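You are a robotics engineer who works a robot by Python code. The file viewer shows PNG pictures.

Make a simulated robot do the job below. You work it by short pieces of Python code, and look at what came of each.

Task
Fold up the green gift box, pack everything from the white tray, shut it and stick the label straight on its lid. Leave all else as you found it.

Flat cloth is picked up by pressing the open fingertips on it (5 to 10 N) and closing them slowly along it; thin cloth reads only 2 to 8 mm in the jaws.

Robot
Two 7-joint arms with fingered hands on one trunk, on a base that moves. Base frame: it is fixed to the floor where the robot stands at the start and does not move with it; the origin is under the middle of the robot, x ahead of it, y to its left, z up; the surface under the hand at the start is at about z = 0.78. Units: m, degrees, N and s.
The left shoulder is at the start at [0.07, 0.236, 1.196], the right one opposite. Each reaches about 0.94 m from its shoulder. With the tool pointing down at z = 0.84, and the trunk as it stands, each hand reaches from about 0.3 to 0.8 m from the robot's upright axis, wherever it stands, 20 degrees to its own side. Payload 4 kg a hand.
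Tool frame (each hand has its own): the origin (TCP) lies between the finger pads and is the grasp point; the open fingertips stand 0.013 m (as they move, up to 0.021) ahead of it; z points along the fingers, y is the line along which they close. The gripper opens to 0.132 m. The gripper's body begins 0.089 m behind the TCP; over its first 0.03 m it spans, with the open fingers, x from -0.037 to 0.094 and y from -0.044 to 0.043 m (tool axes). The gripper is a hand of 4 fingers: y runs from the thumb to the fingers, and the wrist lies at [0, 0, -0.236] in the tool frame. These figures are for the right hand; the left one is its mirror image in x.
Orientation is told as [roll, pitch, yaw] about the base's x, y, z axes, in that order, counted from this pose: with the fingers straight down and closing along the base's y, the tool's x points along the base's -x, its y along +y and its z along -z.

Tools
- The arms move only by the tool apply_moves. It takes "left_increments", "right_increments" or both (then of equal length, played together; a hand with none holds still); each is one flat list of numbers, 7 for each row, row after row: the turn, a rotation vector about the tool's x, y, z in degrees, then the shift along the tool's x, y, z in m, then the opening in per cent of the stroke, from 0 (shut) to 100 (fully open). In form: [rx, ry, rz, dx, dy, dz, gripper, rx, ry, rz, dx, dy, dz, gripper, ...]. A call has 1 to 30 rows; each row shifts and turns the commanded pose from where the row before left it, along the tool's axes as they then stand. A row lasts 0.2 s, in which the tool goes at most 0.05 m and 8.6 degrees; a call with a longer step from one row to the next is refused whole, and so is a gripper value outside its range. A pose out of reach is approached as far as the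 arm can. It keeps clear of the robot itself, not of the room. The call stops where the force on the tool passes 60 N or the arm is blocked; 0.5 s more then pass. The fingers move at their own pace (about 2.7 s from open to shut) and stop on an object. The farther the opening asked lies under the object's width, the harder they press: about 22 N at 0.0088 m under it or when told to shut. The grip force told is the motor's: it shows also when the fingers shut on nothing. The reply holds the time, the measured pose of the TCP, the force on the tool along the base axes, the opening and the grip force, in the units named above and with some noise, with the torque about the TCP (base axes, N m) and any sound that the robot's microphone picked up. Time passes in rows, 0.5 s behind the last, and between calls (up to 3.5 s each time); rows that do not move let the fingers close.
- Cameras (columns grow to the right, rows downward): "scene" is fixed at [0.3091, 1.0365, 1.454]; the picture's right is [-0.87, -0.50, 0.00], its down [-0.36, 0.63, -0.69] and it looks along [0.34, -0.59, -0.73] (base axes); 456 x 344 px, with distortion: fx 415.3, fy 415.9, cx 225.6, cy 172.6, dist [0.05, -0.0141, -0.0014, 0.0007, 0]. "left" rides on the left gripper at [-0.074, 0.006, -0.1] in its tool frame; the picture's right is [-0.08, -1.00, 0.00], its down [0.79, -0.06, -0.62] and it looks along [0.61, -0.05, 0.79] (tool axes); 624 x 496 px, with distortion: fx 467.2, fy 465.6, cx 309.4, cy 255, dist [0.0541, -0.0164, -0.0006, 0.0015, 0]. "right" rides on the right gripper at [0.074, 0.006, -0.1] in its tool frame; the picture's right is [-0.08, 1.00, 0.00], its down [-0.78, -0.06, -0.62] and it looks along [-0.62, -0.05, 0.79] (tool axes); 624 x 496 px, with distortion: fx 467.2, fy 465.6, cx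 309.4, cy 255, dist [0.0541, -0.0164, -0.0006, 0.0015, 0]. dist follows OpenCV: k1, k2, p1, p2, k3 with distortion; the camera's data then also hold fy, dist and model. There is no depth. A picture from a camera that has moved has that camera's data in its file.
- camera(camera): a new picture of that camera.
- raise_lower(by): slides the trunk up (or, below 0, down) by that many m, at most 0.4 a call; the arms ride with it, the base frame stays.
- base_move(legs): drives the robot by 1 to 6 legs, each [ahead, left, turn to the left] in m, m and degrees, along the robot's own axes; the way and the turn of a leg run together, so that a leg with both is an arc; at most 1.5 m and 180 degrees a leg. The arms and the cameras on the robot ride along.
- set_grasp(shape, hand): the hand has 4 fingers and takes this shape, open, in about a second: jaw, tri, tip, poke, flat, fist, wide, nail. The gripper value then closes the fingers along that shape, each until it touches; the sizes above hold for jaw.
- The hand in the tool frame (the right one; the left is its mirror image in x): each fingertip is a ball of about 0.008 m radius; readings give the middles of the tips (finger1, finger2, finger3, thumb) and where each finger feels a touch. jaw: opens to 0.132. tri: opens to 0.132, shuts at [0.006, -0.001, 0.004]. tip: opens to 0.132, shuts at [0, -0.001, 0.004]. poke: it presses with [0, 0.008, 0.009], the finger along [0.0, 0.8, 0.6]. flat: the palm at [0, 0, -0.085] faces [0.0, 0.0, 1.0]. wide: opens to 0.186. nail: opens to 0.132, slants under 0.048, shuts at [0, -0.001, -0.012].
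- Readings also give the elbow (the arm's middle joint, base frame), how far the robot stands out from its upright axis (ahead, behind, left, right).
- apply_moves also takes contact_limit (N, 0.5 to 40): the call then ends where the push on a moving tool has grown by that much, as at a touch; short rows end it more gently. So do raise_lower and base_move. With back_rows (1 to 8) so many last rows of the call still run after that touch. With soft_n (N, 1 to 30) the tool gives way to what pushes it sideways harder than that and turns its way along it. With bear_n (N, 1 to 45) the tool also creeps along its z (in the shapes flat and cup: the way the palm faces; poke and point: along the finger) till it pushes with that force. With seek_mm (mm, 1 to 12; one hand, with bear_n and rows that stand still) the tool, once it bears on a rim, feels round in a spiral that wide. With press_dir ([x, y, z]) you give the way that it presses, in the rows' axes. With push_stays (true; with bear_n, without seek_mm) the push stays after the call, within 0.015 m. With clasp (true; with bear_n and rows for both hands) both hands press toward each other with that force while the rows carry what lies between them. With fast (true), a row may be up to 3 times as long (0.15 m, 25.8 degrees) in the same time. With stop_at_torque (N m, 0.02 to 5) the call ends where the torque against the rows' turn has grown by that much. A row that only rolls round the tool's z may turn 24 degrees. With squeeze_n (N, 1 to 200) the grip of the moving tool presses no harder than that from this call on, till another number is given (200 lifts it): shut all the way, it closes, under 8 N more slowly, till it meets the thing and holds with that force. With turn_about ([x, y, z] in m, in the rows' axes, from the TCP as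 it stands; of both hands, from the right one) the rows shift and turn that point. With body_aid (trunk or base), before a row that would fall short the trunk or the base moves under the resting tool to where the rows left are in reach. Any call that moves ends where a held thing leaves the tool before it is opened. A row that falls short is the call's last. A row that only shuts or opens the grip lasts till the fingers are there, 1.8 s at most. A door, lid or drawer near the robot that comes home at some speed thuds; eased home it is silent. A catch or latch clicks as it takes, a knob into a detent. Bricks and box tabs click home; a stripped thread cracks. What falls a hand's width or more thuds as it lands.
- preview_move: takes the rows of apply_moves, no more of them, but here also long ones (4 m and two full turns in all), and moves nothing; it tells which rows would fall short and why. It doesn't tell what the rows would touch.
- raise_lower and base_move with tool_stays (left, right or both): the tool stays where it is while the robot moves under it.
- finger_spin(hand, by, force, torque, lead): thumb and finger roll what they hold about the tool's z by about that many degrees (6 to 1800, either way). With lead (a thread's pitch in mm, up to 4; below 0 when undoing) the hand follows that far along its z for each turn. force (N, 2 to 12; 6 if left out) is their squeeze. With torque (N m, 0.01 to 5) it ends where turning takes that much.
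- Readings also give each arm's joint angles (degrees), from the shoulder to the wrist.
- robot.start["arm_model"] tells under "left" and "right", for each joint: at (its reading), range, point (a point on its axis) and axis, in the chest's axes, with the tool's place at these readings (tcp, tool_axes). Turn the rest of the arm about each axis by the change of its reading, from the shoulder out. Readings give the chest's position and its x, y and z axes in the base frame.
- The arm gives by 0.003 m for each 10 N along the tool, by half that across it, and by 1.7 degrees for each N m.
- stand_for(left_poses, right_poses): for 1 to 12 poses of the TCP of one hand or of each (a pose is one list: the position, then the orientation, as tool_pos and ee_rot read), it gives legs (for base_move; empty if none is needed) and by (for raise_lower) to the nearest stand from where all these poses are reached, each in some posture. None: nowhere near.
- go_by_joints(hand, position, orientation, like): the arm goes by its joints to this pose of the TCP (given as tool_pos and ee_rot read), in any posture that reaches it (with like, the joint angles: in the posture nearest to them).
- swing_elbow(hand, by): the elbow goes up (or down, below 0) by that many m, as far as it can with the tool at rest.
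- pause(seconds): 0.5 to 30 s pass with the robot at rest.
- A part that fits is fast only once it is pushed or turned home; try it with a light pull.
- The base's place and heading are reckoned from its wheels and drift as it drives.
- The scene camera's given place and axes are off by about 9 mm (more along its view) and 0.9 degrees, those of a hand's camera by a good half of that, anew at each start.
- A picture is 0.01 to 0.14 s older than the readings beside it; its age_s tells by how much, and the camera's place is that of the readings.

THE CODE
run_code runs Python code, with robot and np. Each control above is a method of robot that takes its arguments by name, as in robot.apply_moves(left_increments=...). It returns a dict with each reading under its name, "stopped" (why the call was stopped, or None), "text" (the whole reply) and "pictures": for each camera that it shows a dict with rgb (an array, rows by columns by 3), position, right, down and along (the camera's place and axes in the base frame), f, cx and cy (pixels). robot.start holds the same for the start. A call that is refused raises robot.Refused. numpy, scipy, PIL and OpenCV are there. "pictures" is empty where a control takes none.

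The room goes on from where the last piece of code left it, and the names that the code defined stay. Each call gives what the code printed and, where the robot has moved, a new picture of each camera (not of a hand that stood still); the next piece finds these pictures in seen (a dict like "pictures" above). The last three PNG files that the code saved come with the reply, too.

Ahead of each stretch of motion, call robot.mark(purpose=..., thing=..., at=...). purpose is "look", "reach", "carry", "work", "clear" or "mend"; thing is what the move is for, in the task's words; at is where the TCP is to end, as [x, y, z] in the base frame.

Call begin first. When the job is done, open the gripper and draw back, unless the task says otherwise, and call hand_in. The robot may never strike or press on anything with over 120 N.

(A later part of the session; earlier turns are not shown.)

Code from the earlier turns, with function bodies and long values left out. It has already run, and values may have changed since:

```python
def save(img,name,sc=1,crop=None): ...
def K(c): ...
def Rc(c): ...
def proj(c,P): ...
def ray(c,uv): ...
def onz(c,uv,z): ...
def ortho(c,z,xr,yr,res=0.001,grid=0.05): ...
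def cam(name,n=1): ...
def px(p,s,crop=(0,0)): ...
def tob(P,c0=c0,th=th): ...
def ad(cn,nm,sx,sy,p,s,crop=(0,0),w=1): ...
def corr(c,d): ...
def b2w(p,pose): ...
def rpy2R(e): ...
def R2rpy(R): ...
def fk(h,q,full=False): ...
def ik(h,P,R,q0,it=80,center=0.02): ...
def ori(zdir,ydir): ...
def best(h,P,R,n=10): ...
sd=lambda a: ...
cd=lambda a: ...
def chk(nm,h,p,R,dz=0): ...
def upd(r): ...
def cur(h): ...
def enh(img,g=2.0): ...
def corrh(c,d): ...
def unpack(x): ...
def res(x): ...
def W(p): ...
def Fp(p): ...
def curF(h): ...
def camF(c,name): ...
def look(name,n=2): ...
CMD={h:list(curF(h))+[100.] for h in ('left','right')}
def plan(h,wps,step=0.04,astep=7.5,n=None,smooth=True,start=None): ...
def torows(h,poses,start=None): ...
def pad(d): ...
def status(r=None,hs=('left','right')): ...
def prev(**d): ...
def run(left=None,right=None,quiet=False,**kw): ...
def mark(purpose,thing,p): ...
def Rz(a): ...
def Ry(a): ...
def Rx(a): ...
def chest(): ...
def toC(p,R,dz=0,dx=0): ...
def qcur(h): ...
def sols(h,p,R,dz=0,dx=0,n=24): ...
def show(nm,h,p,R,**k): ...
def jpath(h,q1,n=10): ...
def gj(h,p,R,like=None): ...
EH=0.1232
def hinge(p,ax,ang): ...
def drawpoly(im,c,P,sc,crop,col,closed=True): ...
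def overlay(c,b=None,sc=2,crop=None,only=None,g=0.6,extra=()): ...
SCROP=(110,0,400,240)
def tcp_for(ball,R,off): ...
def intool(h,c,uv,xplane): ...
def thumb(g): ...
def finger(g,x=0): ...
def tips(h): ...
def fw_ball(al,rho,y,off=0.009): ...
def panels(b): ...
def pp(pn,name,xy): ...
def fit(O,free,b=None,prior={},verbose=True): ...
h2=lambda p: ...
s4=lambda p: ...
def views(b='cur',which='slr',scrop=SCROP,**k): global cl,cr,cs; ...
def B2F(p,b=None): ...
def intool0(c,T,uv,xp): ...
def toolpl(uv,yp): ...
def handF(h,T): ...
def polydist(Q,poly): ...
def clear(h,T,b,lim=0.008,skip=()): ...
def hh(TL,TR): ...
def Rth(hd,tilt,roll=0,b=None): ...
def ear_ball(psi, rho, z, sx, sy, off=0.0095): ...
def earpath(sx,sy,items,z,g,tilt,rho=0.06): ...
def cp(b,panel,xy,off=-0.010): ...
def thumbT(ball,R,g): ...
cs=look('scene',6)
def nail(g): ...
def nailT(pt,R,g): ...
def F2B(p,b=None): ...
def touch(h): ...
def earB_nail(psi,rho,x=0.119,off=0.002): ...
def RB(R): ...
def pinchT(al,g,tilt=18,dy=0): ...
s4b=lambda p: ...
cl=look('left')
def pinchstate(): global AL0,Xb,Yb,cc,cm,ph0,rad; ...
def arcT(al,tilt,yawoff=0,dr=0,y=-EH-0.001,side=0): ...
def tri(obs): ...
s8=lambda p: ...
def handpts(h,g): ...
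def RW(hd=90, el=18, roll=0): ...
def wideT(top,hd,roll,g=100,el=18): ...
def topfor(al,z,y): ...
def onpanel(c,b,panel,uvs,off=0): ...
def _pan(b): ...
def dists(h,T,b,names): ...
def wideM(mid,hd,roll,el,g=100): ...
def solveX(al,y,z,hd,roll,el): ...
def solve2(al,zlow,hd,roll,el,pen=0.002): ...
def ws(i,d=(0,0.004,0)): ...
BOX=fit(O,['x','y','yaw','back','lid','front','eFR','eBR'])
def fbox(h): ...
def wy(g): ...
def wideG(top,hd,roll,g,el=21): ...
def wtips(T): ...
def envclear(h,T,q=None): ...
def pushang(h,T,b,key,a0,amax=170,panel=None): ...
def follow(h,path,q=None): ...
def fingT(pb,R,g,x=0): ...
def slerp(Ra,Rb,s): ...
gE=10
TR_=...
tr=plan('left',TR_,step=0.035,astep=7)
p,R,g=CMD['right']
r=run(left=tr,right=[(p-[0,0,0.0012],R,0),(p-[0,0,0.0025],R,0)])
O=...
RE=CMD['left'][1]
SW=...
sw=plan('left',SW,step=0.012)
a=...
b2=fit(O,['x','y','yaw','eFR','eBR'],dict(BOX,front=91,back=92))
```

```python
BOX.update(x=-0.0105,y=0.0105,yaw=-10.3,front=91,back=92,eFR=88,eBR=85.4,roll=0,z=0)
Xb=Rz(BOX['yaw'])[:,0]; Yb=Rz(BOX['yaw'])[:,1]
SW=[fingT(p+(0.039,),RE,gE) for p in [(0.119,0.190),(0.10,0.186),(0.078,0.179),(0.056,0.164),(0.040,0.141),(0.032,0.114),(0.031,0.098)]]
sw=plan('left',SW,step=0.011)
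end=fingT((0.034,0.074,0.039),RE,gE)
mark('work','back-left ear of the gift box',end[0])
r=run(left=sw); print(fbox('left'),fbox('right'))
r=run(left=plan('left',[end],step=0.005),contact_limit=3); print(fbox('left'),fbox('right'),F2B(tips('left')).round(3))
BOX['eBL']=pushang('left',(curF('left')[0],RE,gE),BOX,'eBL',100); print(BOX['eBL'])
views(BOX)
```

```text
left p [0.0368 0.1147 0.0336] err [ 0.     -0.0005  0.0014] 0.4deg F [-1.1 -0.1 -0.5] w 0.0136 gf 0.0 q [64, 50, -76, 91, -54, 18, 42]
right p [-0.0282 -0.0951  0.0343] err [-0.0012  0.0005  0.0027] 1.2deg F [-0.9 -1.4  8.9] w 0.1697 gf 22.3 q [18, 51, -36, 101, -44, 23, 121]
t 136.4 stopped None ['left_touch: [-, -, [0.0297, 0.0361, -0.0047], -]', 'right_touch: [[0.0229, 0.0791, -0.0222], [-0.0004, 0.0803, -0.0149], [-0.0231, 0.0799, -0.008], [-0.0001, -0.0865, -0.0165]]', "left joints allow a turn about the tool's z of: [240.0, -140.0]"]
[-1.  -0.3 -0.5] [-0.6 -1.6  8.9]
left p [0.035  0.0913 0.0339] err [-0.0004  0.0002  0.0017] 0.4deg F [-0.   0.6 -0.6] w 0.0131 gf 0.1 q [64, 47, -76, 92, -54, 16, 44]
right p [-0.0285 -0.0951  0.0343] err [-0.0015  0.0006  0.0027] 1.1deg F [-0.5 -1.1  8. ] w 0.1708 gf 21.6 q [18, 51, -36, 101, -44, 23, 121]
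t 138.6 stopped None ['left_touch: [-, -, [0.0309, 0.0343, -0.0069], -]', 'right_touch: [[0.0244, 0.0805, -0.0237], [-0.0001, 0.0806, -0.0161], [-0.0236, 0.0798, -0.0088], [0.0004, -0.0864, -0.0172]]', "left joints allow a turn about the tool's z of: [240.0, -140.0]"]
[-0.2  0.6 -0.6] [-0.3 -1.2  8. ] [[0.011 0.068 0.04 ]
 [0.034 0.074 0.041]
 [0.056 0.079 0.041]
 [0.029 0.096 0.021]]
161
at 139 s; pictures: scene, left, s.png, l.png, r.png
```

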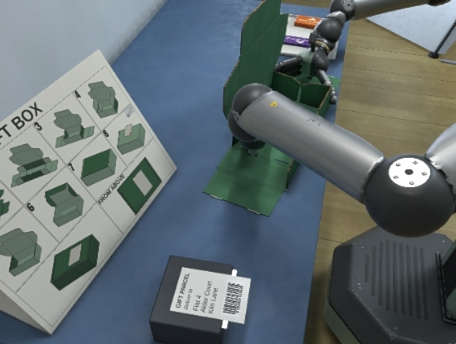

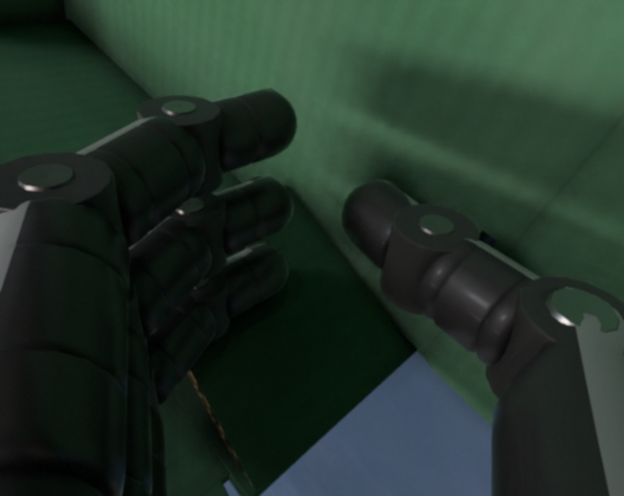

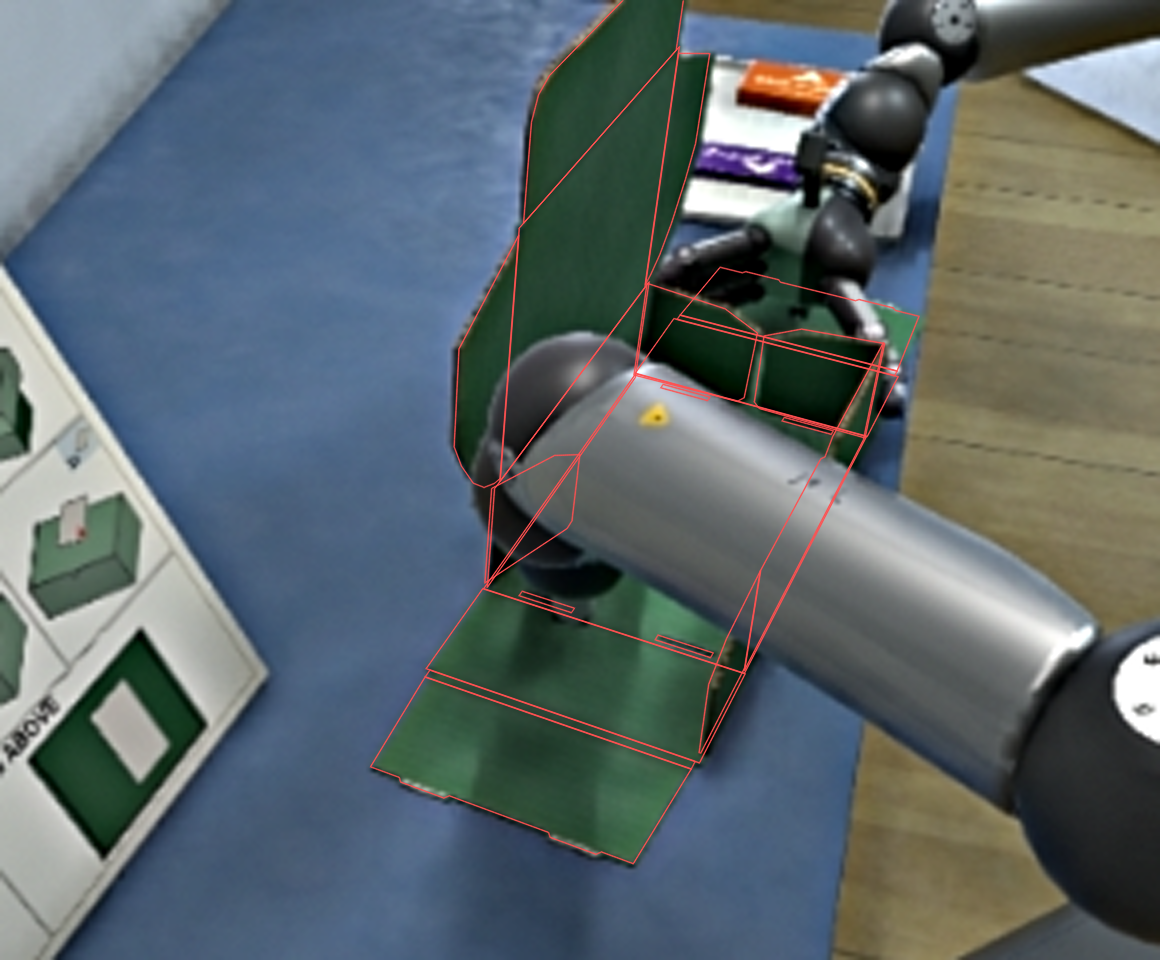

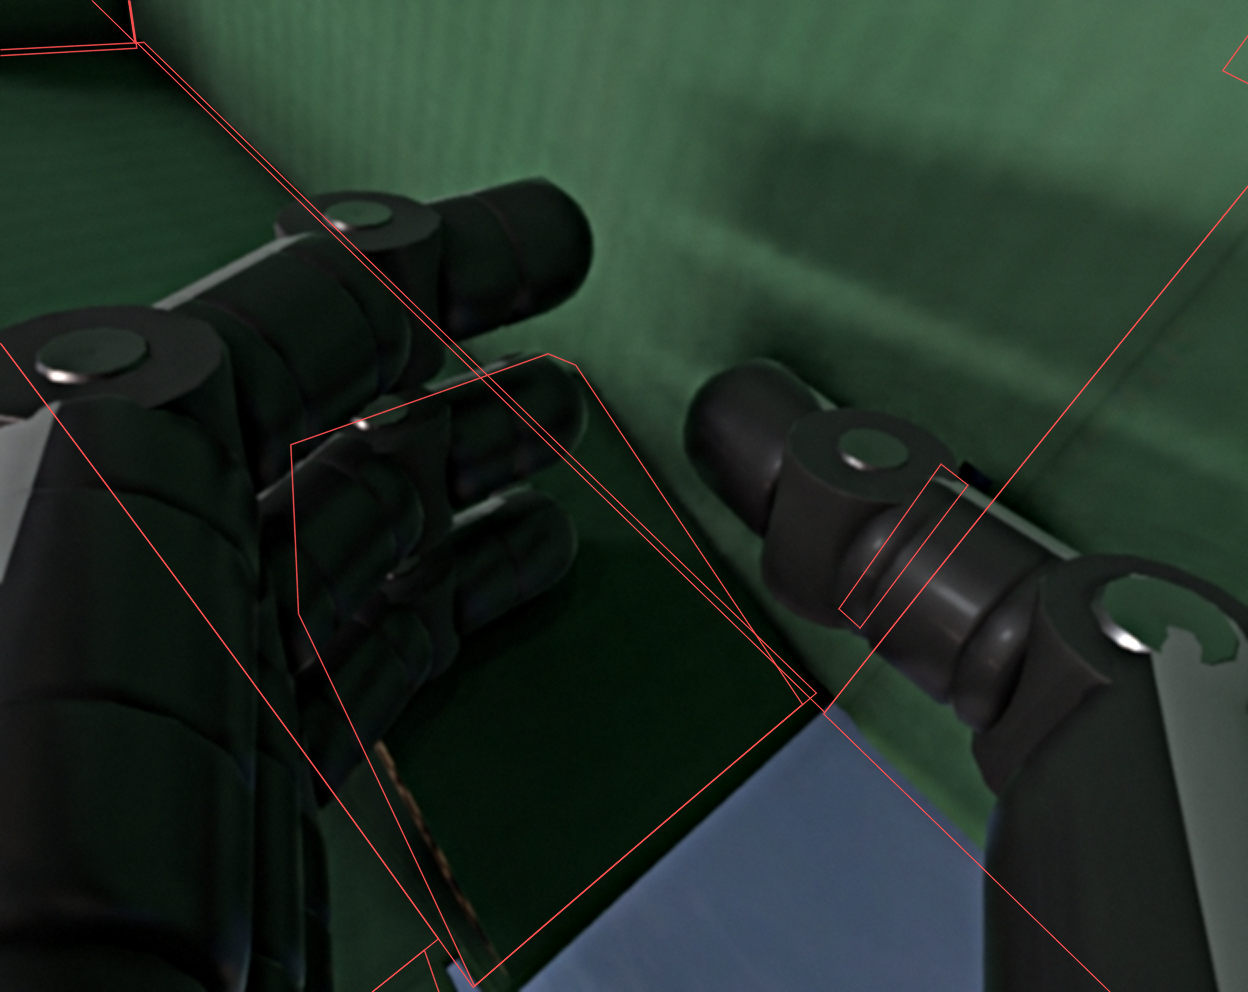

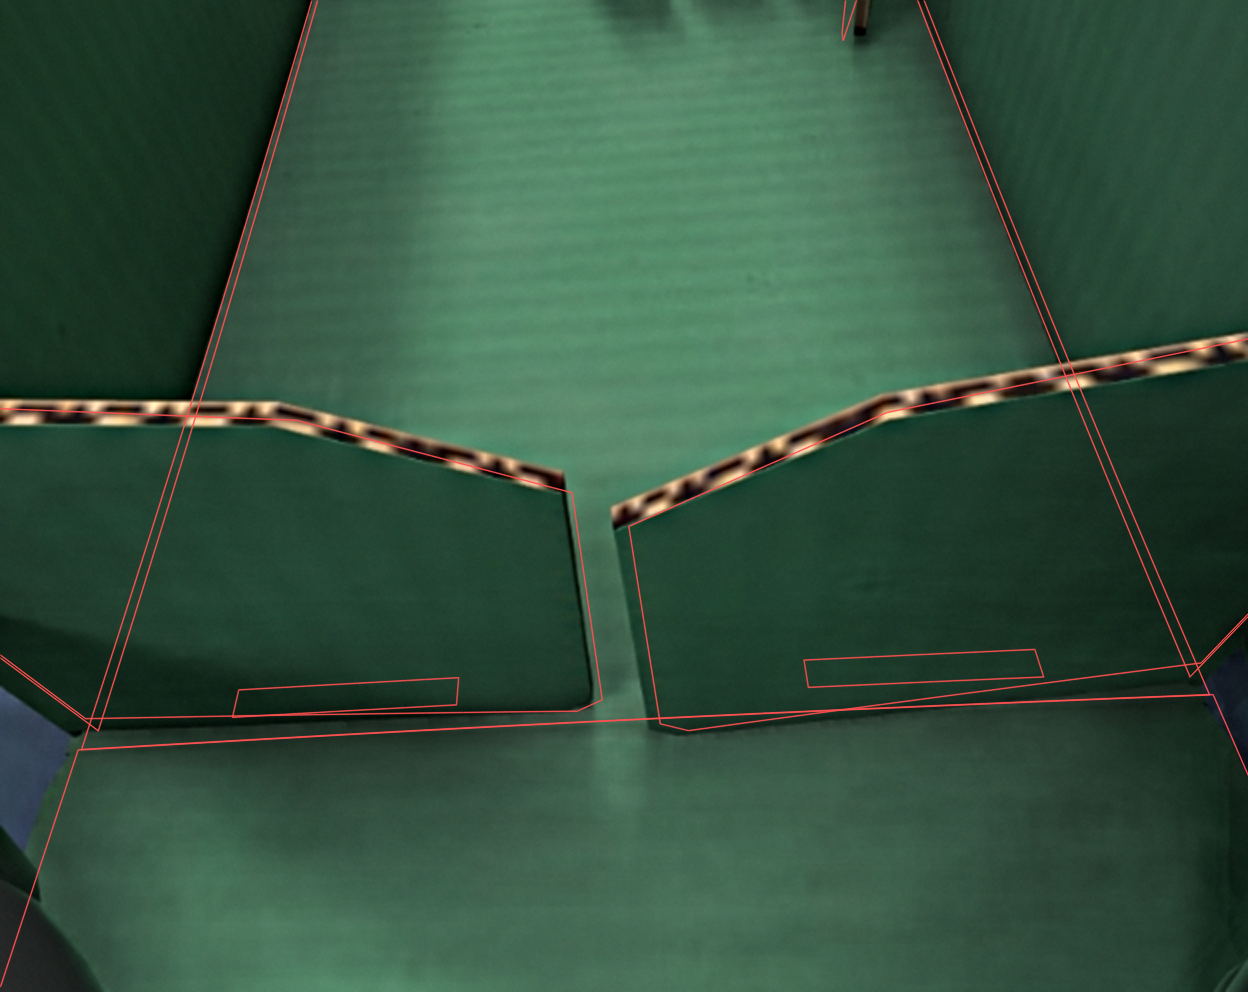

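```python
def thT(pb,R,g): return thumbT(B2F(pb),R,g)
RE2=Rth(-82,45); gT=50
TR_=[fingT((0.018,0.115,0.043),RE,gE),fingT((-0.012,0.17,0.06),RE,25),thT((-0.05,0.232,0.046),RE2,gT),thT((-0.09,0.226,0.044),RE2,gT),thT((-0.102,0.203,0.042),RE2,gT)]
tr=plan('left',TR_,step=0.03)
arc=[(0,0.066),(15,0.066),(35,0.066),(60,0.066),(85,0.065),(110,0.063),(130,0.061),(148,0.06)]
SW=[thumbT(cp(dict(BOX,eFL=a),'eFL',(-0.083-0.042,EH+r)),RE2,gT) for a,r in arc]
sw=plan('left',SW,step=0.012,start=tr[-1])
end=thumbT(cp(dict(BOX,eFL=162),'eFL',(-0.083-0.042,EH+0.06)),RE2,gT)
en=plan('left',[end],step=0.005,start=sw[-1])
Q=follow('left',tr+sw+en); a=0
for i,(T,(q,e,an)) in enumerate(zip(tr+sw+en,Q)):
    if i>=len(tr): a=pushang('left',T,BOX,'eFL',a)
    b=dict(BOX,eFL=a,eBL=pushang('left',T,BOX,'eBL',88))
    print(i,F2B(T[0]).round(3),'ear',a,b['eBL'],dists('left',T,b,['eFL'])[2],clear('left',T,b,0.012,skip=('eFL',) if i>=len(tr) else ('eBL',)),envclear('left',T,q),q.round().astype(int).tolist())
```

```text
0 [0.021 0.114 0.035] ear 0 130 cam [] card thmid 147 disp arm 150 [64, 51, -76, 92, -54, 18, 42]
1 [0.01  0.141 0.038] ear 0 101 cam ['sL:thtip 8i', 'table:thtip 10'] card thtip 147 disp arm 142 [64, 54, -76, 93, -54, 20, 40]
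2 [-0.003  0.169  0.041] ear 0 88 f1mid ['sL:thtip 11i'] card f3tip 152 disp arm 133 [64, 58, -77, 93, -55, 23, 38]
3 [-0.016  0.19   0.046] ear 0 88 f1dist [] card f3tip 162 disp wrist 126 [64, 61, -77, 94, -55, 25, 37]
4 [-0.033  0.202  0.069] ear 0 88 f1tip [] card thtip 190 disp wrist 137 [67, 64, -77, 96, -59, 28, 35]
5 [-0.055  0.204  0.079] ear 0 88 f1tip [] card thtip 213 disp wrist 144 [68, 66, -78, 100, -60, 29, 34]
6 [-0.084  0.199  0.077] ear 0 88 thtip [] card thtip 238 disp wrist 142 [66, 71, -78, 106, -58, 28, 36]
7 [-0.098  0.176  0.075] ear 0 88 thtip ['eFL:thtip 11o'] card thtip 250 disp wrist 151 [65, 72, -77, 111, -55, 25, 39]
8 [-0.092  0.165  0.075] ear 0 88 thtip [] card thtip 244 disp wrist 156 [65, 70, -77, 111, -55, 24, 41]
9 [-0.083  0.162  0.074] ear 5 88 thtip [] card thtip 236 disp wrist 158 [65, 69, -77, 110, -55, 24, 41]
10 [-0.07   0.162  0.074] ear 15 88 thtip [] card thtip 226 disp arm 158 [66, 67, -78, 107, -56, 25, 40]
11 [-0.059  0.16   0.074] ear 25 88 thtip [] card thtip 216 disp arm 159 [67, 65, -78, 105, -56, 25, 40]
12 [-0.048  0.155  0.074] ear 35 88 thtip [] card thtip 207 disp arm 161 [68, 63, -78, 103, -56, 25, 40]
13 [-0.039  0.149  0.074] ear 45 88 thtip [] card thtip 198 disp arm 164 [68, 61, -79, 102, -57, 24, 40]
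14 [-0.03   0.142  0.073] ear 55 88 thtip [] card thtip 191 disp arm 167 [69, 59, -79, 101, -56, 24, 41]
15 [-0.023  0.133  0.073] ear 65 88 thtip [] card thtip 186 disp arm 170 [69, 58, -80, 100, -56, 23, 42]
16 [-0.018  0.122  0.073] ear 75 88 thtip [] card thtip 183 disp arm 174 [70, 56, -80, 100, -56, 23, 43]
17 [-0.015  0.111  0.073] ear 85 88 thtip [] card thtip 183 disp arm 178 [70, 55, -80, 100, -55, 22, 44]
18 [-0.014  0.1    0.073] ear 95 88 thtip ['eBL:thtip 11o'] card thtip 185 disp arm 182 [70, 54, -80, 101, -55, 21, 45]
19 [-0.015  0.088  0.073] ear 106 88 thtip [] card thtip 190 disp arm 185 [70, 53, -80, 102, -54, 20, 47]
20 [-0.018  0.077  0.073] ear 116 88 thtip [] card thdist 196 disp arm 188 [69, 53, -80, 103, -53, 18, 48]
21 [-0.024  0.067  0.073] ear 127 88 thtip [] card thmid 204 disp arm 191 [69, 53, -80, 105, -53, 17, 49]
22 [-0.031  0.058  0.073] ear 138 88 thtip [] card thmid 212 disp arm 193 [69, 53, -80, 107, -52, 15, 51]
23 [-0.039  0.05   0.074] ear 149 88 thtip [] card thmid 221 disp arm 196 [68, 53, -80, 109, -52, 14, 52]
24 [-0.043  0.047  0.074] ear 153 88 thtip [] card thmid 225 disp arm 197 [68, 53, -80, 110, -51, 14, 52]
25 [-0.047  0.044  0.074] ear 158 88 thtip ['front:thprox 11i'] card thmid 229 disp arm 198 [68, 53, -80, 111, -51, 13, 53]
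26 [-0.051  0.042  0.074] ear 163 88 thtip ['front:thprox 7i'] card thmid 233 disp arm 200 [67, 54, -80, 112, -51, 12, 53]
at 139 s; pictures: none, as the robot has not moved
```

```python
TR_=[fingT((0.018,0.115,0.047),RE,gE),fingT((-0.012,0.17,0.064),RE,30),thT((-0.05,0.232,0.046),RE2,gT),thT((-0.09,0.226,0.044),RE2,gT),thT((-0.102,0.200,0.042),RE2,gT)]
tr=plan('left',TR_,step=0.028)
mark('reach','front-left ear of the gift box',tr[-1][0])
r=run(left=tr,quiet=True); print(r['stopped'],r['left_width'],fbox('left'))
mark('work','front-left ear of the gift box',end[0])
r=run(left=plan('left',SW,step=0.012)); print(fbox('left'),fbox('right'))
r=run(left=plan('left',[end],step=0.005),contact_limit=3); print(fbox('left'),fbox('right'),F2B(tips('left')).round(3))
BOX['eBL']=88; BOX['eFL']=pushang('left',(curF('left')[0],RE2,gT),BOX,'eFL',100); print(BOX['eFL'])
views(BOX)
```

```text
None 0.0646 [-0.8 -0.1  0.4]
left p [-0.0397  0.0668  0.0749] err [0.0002 0.0004 0.0013] 0.4deg F [-0.4  0.2 -0.5] w 0.0645 gf 0.0 q [64, 53, -74, 110, -55, 12, 51]
right p [-0.0279 -0.0953  0.0341] err [-0.0009  0.0003  0.0025] 1.1deg F [-0.4 -1.1  8.4] w 0.1707 gf 21.7 q [18, 51, -36, 101, -44, 23, 121]
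t 144.4 stopped None ['left_touch: [-, -, -, [-0.0082, -0.0388, 0.0059]]', 'right_touch: [[0.0241, 0.0795, -0.0229], [0.0011, 0.0798, -0.016], [-0.0225, 0.0798, -0.0097], [0.0003, -0.0863, -0.0166]]', "left joints allow a turn about the tool's z of: [230.0, -120.0]"]
[-0.4  0.1 -0.5] [-0.2 -1.2  8.4]
left p [-0.0522  0.0613  0.0738] err [0.0014 0.0007 0.    ] 0.4deg F [1.  0.3 0.4] w 0.0652 gf 0.0 q [63, 53, -73, 112, -54, 11, 53]
right p [-0.0281 -0.0952  0.0341] err [-0.0011  0.0005  0.0025] 1.1deg F [0.3 0.  7.4] w 0.1707 gf 21.6 q [18, 51, -36, 101, -44, 23, 121]
t 145.4 stopped None ['left_touch: [-, -, -, [-0.0084, -0.0409, 0.0044]]', 'right_touch: [[0.0239, 0.0801, -0.0234], [-0.0004, 0.0801, -0.0153], [-0.0232, 0.0805, -0.0077], [-0.0007, -0.0864, -0.0163]]', "left joints allow a turn about the tool's z of: [230.0, -120.0]"]
[0.9 0.5 0.4] [0.3 0.1 7.4] [[-0.068  0.008  0.099]
 [-0.046  0.011  0.1  ]
 [-0.022  0.013  0.098]
 [-0.054  0.069  0.04 ]]
161
at 145 s; pictures: scene, left, s.png, l.png, r.png
```

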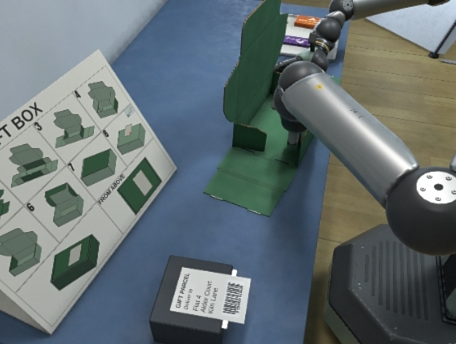

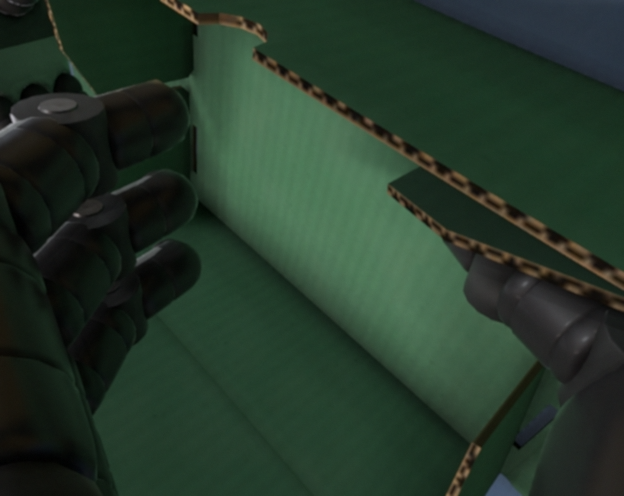

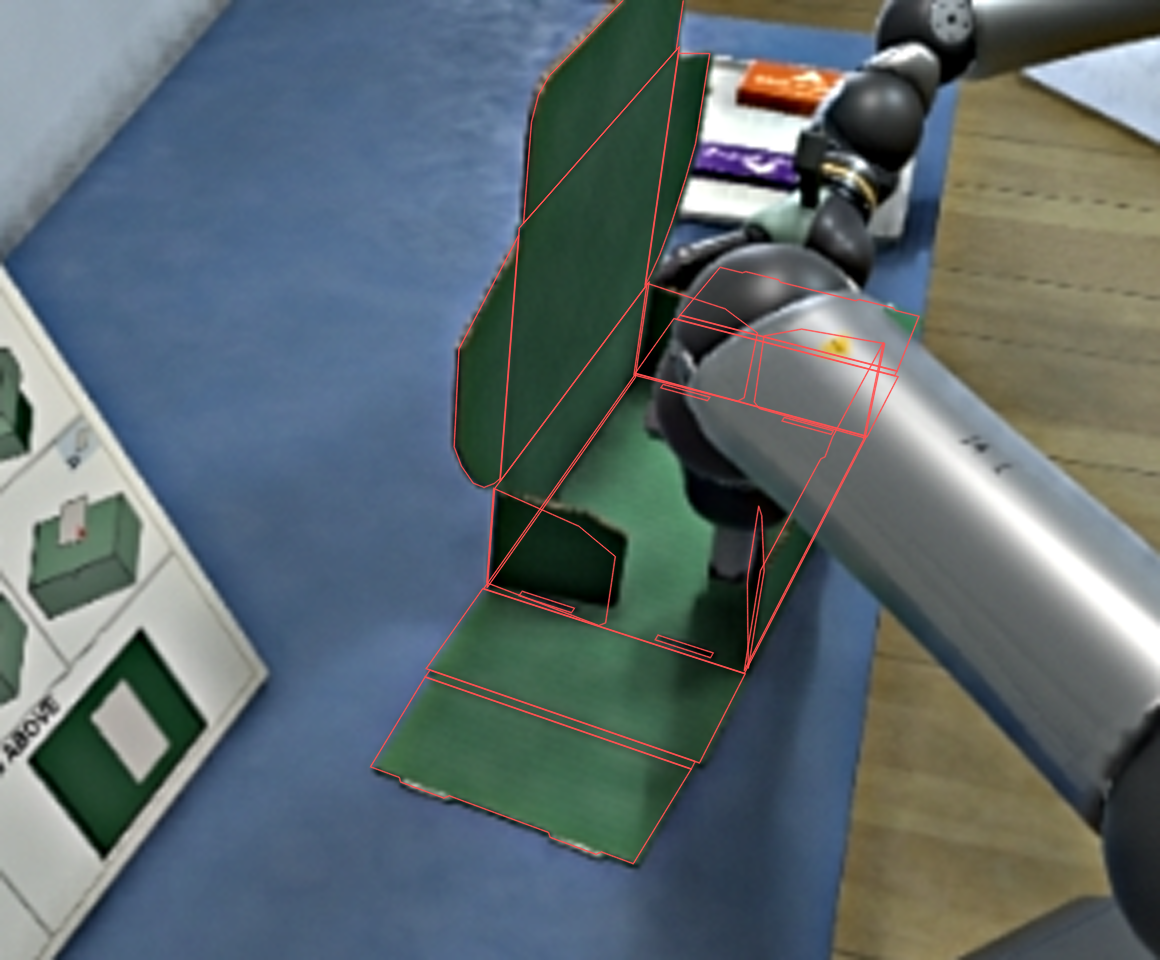

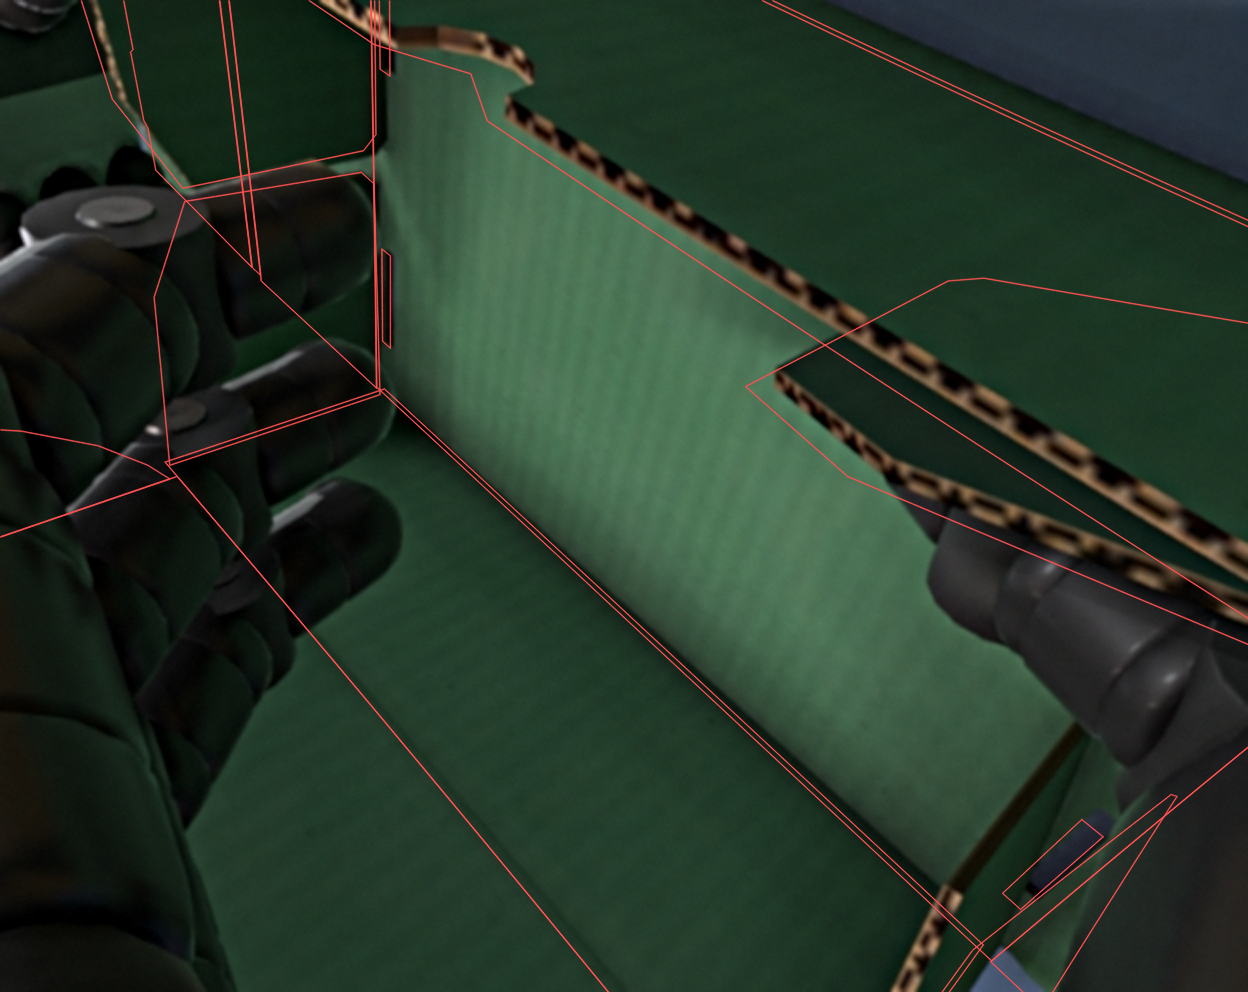

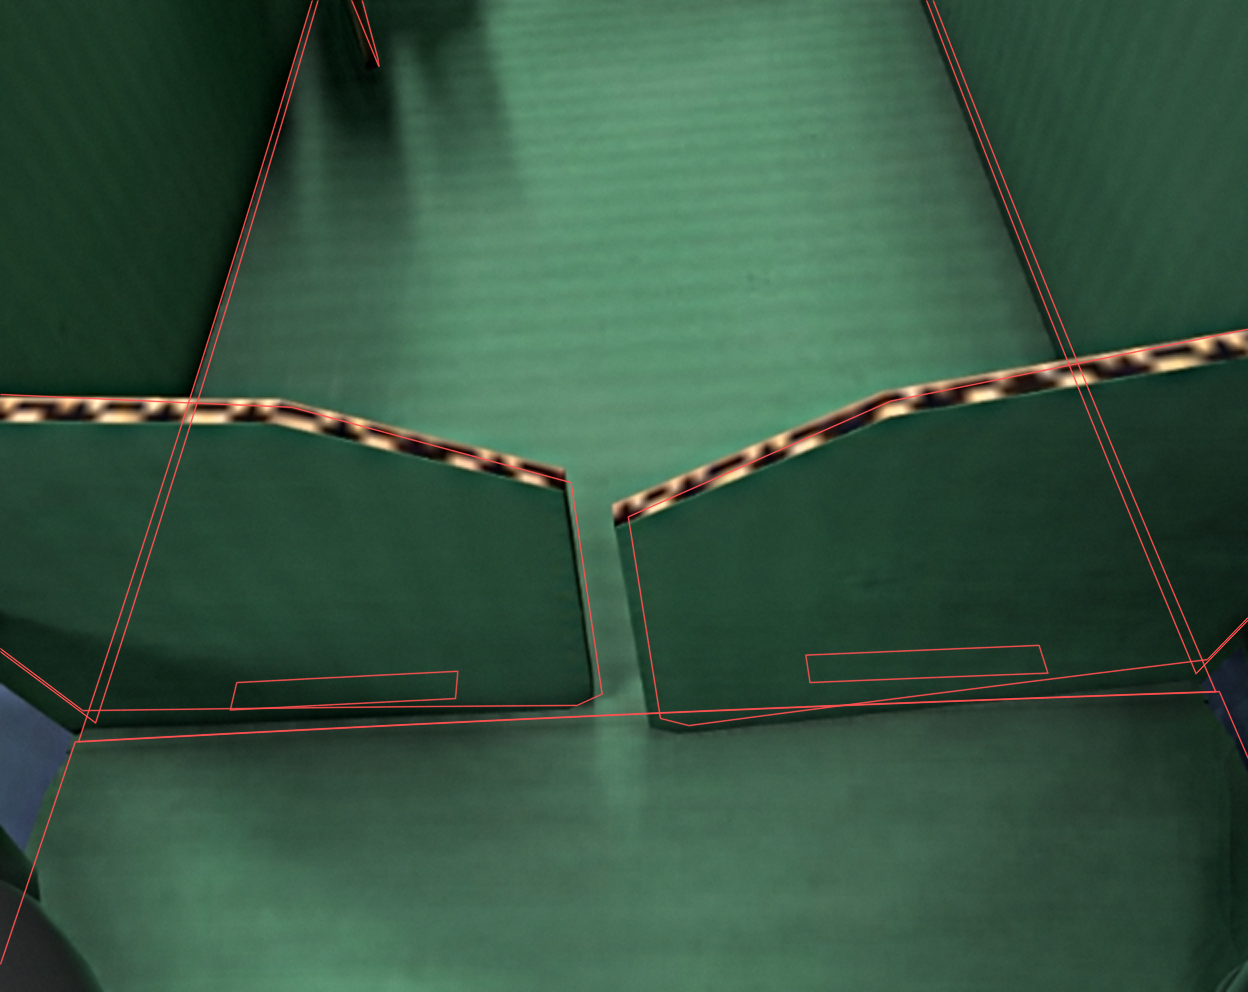

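```python
BOX['eBL']=100
YE=0.2858
for hd in (-73,-82):
    RS=Rth(hd,58)
    TR_=[thT((-0.03,0.10,0.045),RE2,50),thT((-0.018,0.16,0.05),RE2,50),thT((-0.005,0.26,0.04),slerp(RE2,RS,0.8),50),nailT(B2F((0,YE+0.010,0.012)),RS,50)]
    tr=plan('left',TR_,step=0.028); T=nailT(B2F((0,YE+0.010,-0.002)),RS,50)
    Q=follow('left',tr+[T])
    for i,(T,(q,e,an)) in enumerate(zip(tr+[T],Q)):
        b=dict(BOX,eFL=pushang('left',T,BOX,'eFL',88))
        print(i,F2B(T[0]).round(3),b['eFL'],clear('left',T,b,0.01,skip=('eFL',)),envclear('left',T,q),q.round().astype(int).tolist())
```

```text
0 [-0.033  0.061  0.077] 137 [] card thmid 215 disp arm 191 [65, 53, -74, 107, -56, 15, 50]
1 [-0.023  0.083  0.079] 113 [] card thtip 201 disp arm 187 [66, 54, -75, 104, -57, 18, 47]
2 [-0.018  0.108  0.082] 88 [] card thtip 191 disp arm 183 [68, 55, -76, 101, -58, 21, 44]
3 [-0.014  0.134  0.083] 88 [] card thtip 183 disp arm 175 [69, 57, -77, 98, -59, 24, 41]
4 [-0.01   0.16   0.083] 88 [] card thtip 178 disp arm 160 [68, 59, -77, 96, -57, 28, 39]
5 [-0.006  0.185  0.082] 88 [] card thtip 173 disp wrist 138 [67, 61, -77, 93, -56, 32, 36]
6 [-0.003  0.211  0.08 ] 88 [] card thtip 168 disp wrist 116 [67, 62, -77, 89, -54, 36, 34]
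7 [0.    0.236 0.078] 88 [] card thtip 163 disp wrist 96 [66, 63, -78, 85, -53, 40, 32]
8 [0.002 0.26  0.072] 88 [] card thtip 157 disp wrist 76 [66, 63, -79, 80, -53, 44, 29]
9 [0.004 0.284 0.06 ] 88 [] card thtip 149 disp wrist 50 [66, 62, -81, 74, -53, 48, 25]
10 [0.004 0.284 0.046] 88 ['iL:thtip 9i', 'table:thtip 1'] card thtip 142 disp wrist 38 [65, 62, -82, 73, -52, 48, 24]
0 [-0.033  0.061  0.077] 137 [] card thmid 215 disp arm 191 [65, 53, -74, 107, -56, 15, 50]
1 [-0.023  0.082  0.079] 113 [] card thtip 201 disp arm 187 [66, 54, -75, 104, -57, 18, 47]
2 [-0.018  0.108  0.082] 88 [] card thtip 191 disp arm 183 [68, 55, -76, 101, -58, 21, 44]
3 [-0.014  0.134  0.083] 88 [] card thtip 183 disp arm 176 [69, 57, -77, 98, -59, 24, 41]
4 [-0.01   0.159  0.083] 88 [] card thtip 177 disp arm 160 [69, 58, -78, 94, -58, 29, 37]
5 [-0.007  0.185  0.082] 88 [] card thtip 173 disp wrist 138 [70, 59, -79, 90, -59, 34, 32]
6 [-0.005  0.211  0.08 ] 88 [] card thtip 168 disp wrist 116 [70, 59, -81, 84, -59, 40, 28]
7 [-0.002  0.236  0.078] 88 [] card thtip 163 disp wrist 96 [72, 59, -84, 78, -60, 46, 22]
8 [-0.     0.26   0.072] 88 [] card thtip 157 disp wrist 76 [74, 57, -88, 71, -62, 51, 17]
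9 [0.002 0.283 0.06 ] 88 [] card thtip 148 disp wrist 50 [75, 55, -94, 62, -63, 58, 11]
10 [0.002 0.283 0.046] 88 ['iL:thtip 9i', 'table:thtip 1'] card thtip 141 disp wrist 38 [75, 54, -96, 61, -61, 58, 11]
at 145 s; pictures: none, as the robot has not moved
```

```python
RS=Rth(-77,58)
TR_=[thT((-0.03,0.10,0.045),RE2,50),thT((-0.018,0.16,0.05),RE2,50),thT((-0.005,0.26,0.036),slerp(RE2,RS,0.8),50),nailT(B2F((0,YE+0.010,0.007)),RS,50)]
tr=plan('left',TR_,step=0.026)
mark('reach','left side wall of the gift box',tr[-1][0])
r=run(left=tr); print(fbox('left'),fbox('right'),F2B(tips('left')).round(4))
BOX['eFL']=95
views(BOX)
```

```text
left p [0.044  0.2892 0.0543] err [ 0.001   0.0002 -0.0003] 0.5deg F [-0.1  0.7 -0.1] w 0.0652 gf 0.2 q [66, 59, -80, 68, -62, 50, 16]
right p [-0.0281 -0.095   0.034 ] err [-0.001   0.0007  0.0024] 1.1deg F [ 0.4 -0.3  7.9] w 0.1708 gf 21.7 q [18, 51, -36, 101, -44, 23, 121]
t 148.0 stopped None ['right_touch: [[0.0237, 0.0793, -0.0228], [0.0001, 0.0805, -0.0157], [-0.023, 0.0801, -0.0082], [0.0003, -0.0859, -0.017]]', "left joints allow a turn about the tool's z of: [230.0, -170.0]"]
[-0.3  0.6 -0.1] [ 0.5 -0.2  7.9] [[-0.0121  0.2544  0.0865]
 [ 0.0095  0.259   0.0867]
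 [ 0.0332  0.2642  0.0869]
 [-0.0008  0.3022  0.0154]]
at 148 s; pictures: scene, left, s.png, l.png, r.png
```

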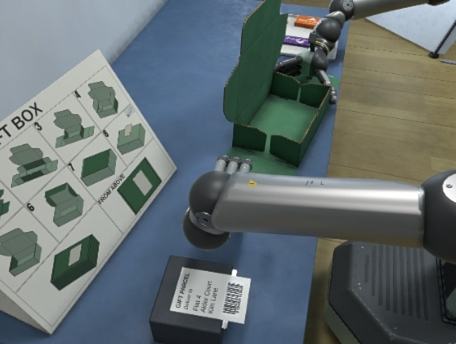

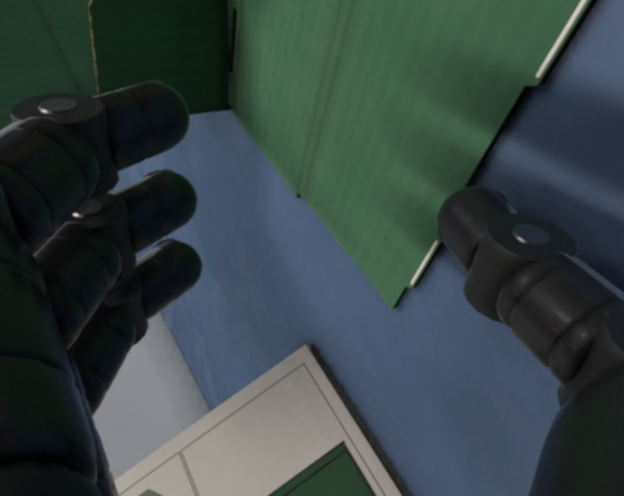

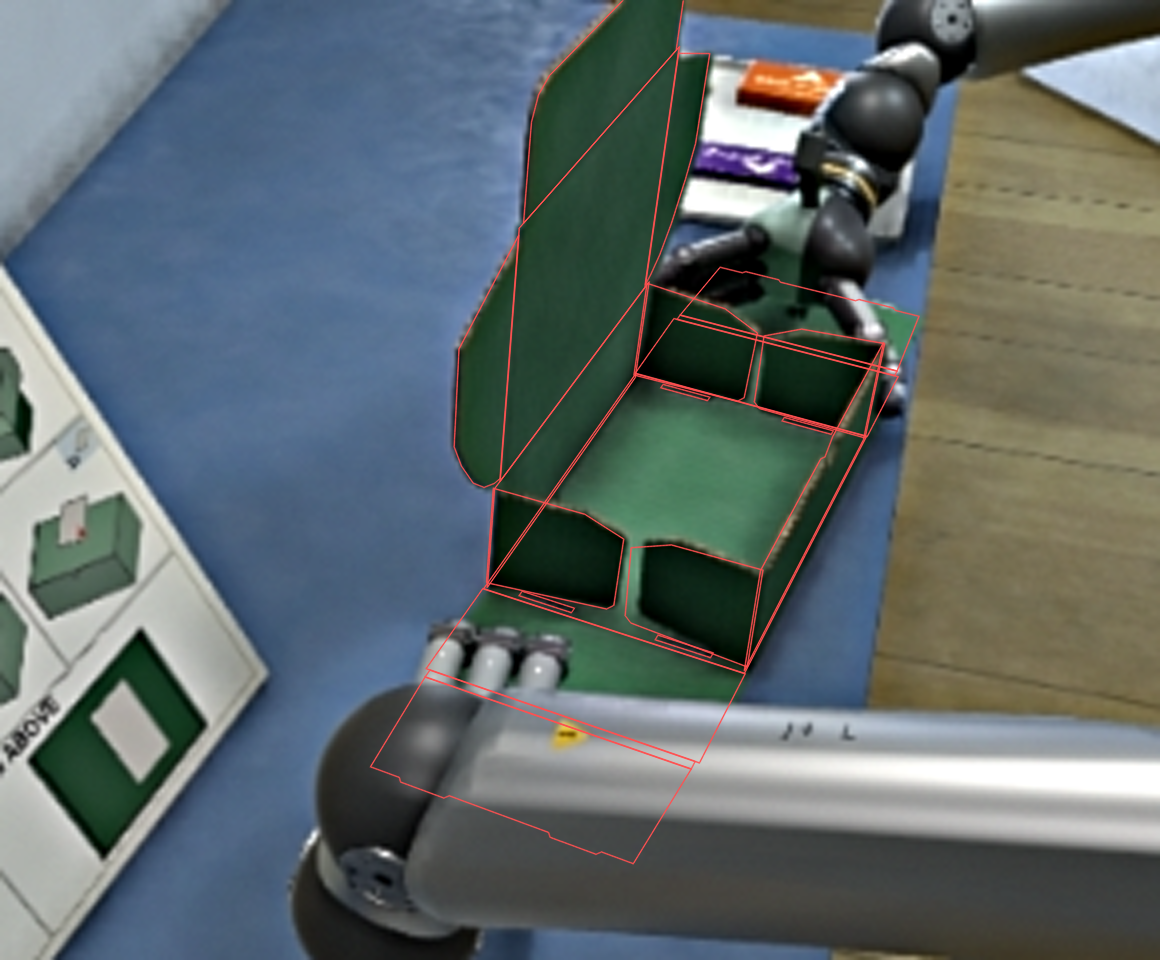

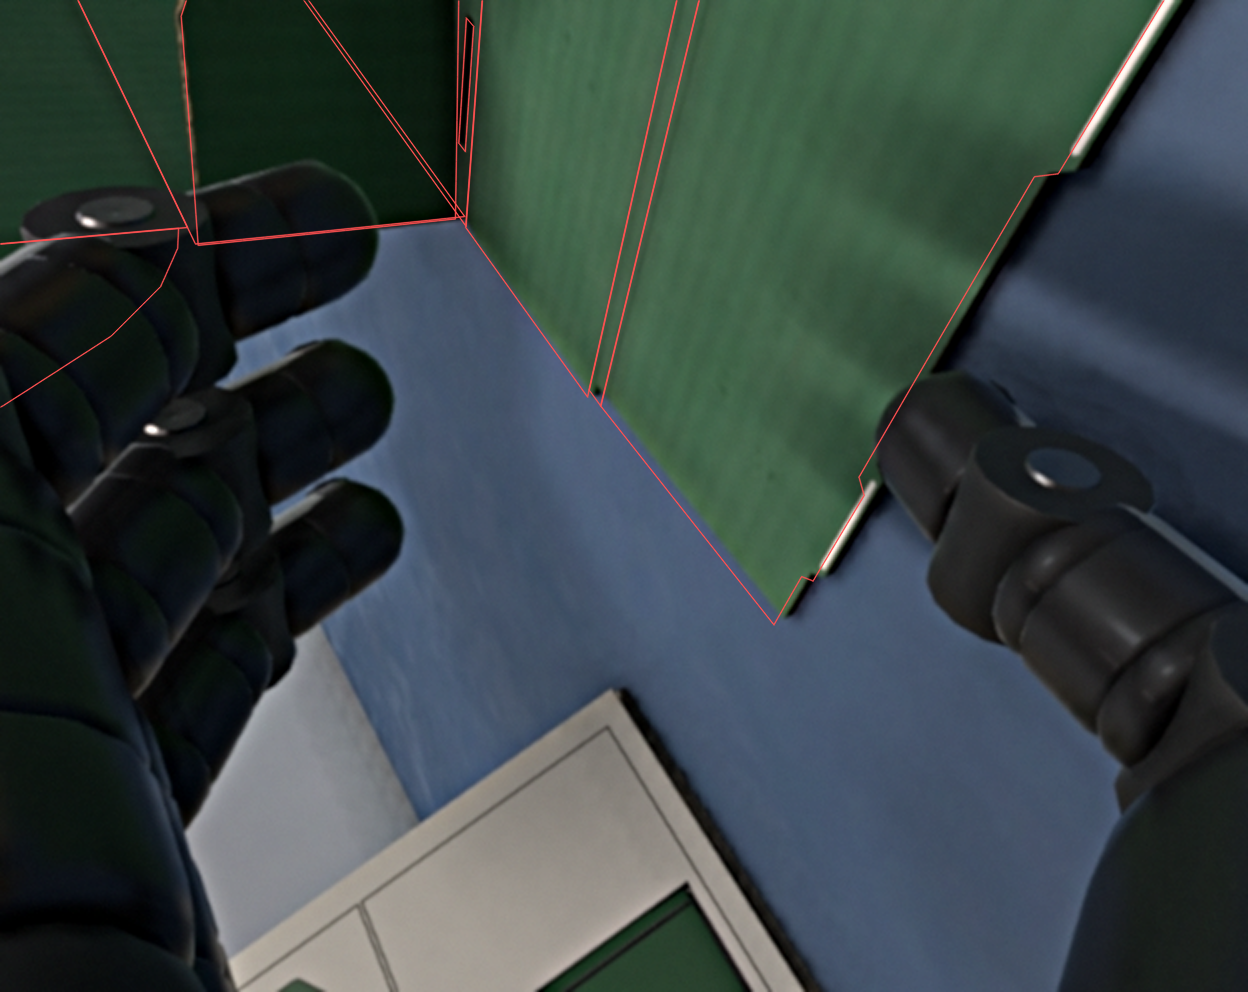

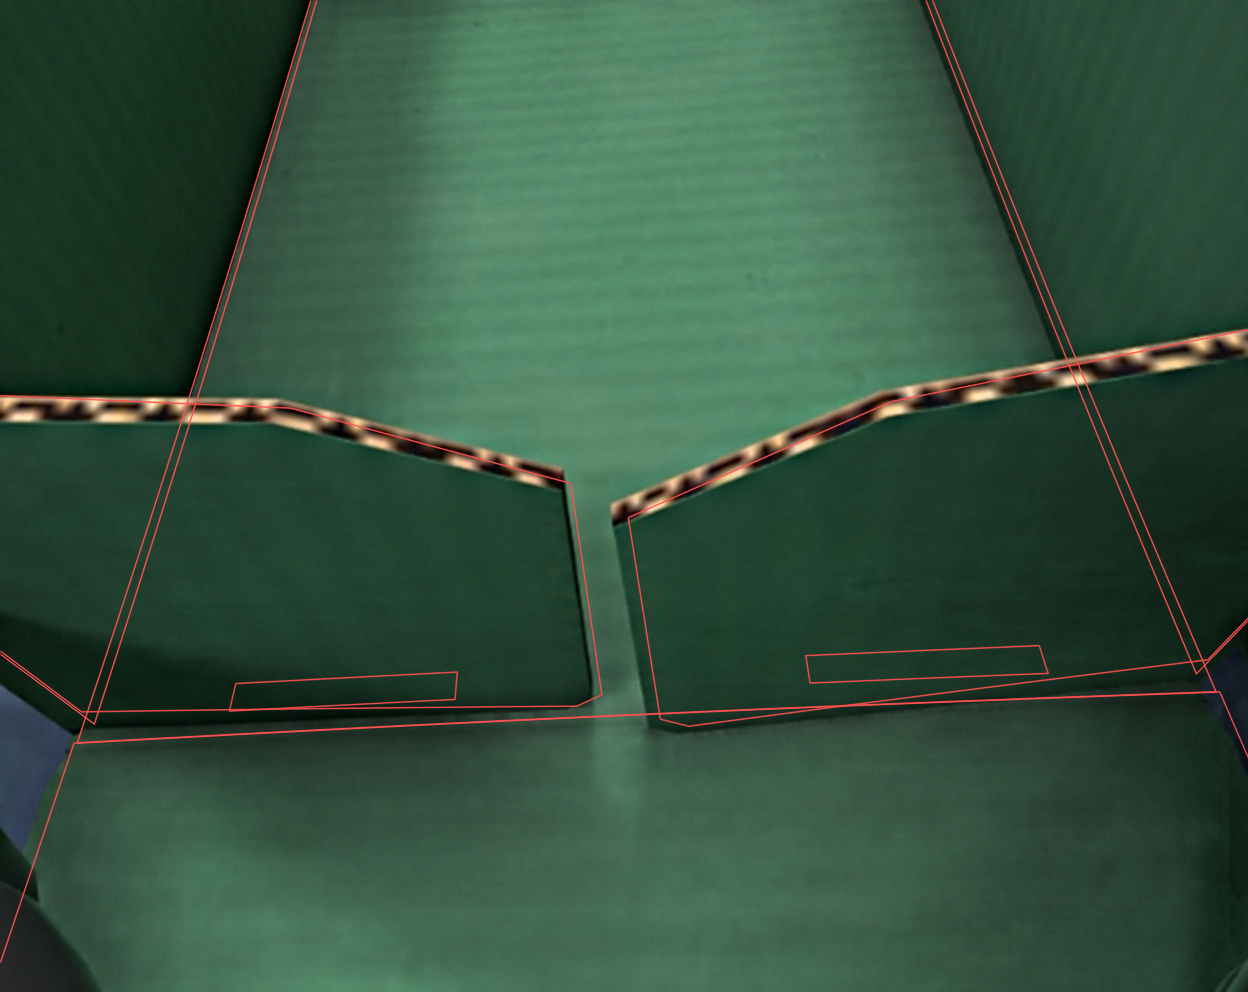

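```python
save(overlay(cs,None,10,(220,105,315,180),g=1.0),'s2.png')
O=[(cs,'eFL',(-0.0875,0.2),s4((642,600))),(cs,'eFL',(-0.1417,0.202),s4((644,547))),(cs,'eFL',(-0.1538,0.1778),s4((682,541))),
   (cs,'eBL',(0.1417,0.202),s4((627,537))),(cs,'eBL',(0.0875,0.2),s4((617,605)))]
b=fit(O,['eFL','eBL'],BOX)
print(F2B(onz(cl,[h2((783,612)),h2((1035,195)),h2((950,355)),h2((1075,153)),h2((825,570))],0)).round(4))
```

```text
{'eFL': 105.1, 'eBL': 101.8} res [1.7 3.1 1.4 0.8 1.7]
[[ 0.0712  0.2863  0.    ]
 [-0.0273  0.2873 -0.    ]
 [-0.0016  0.2888  0.    ]
 [-0.034   0.2891 -0.    ]
 [ 0.052   0.2896  0.    ]]
at 148 s; pictures: s2.png
```

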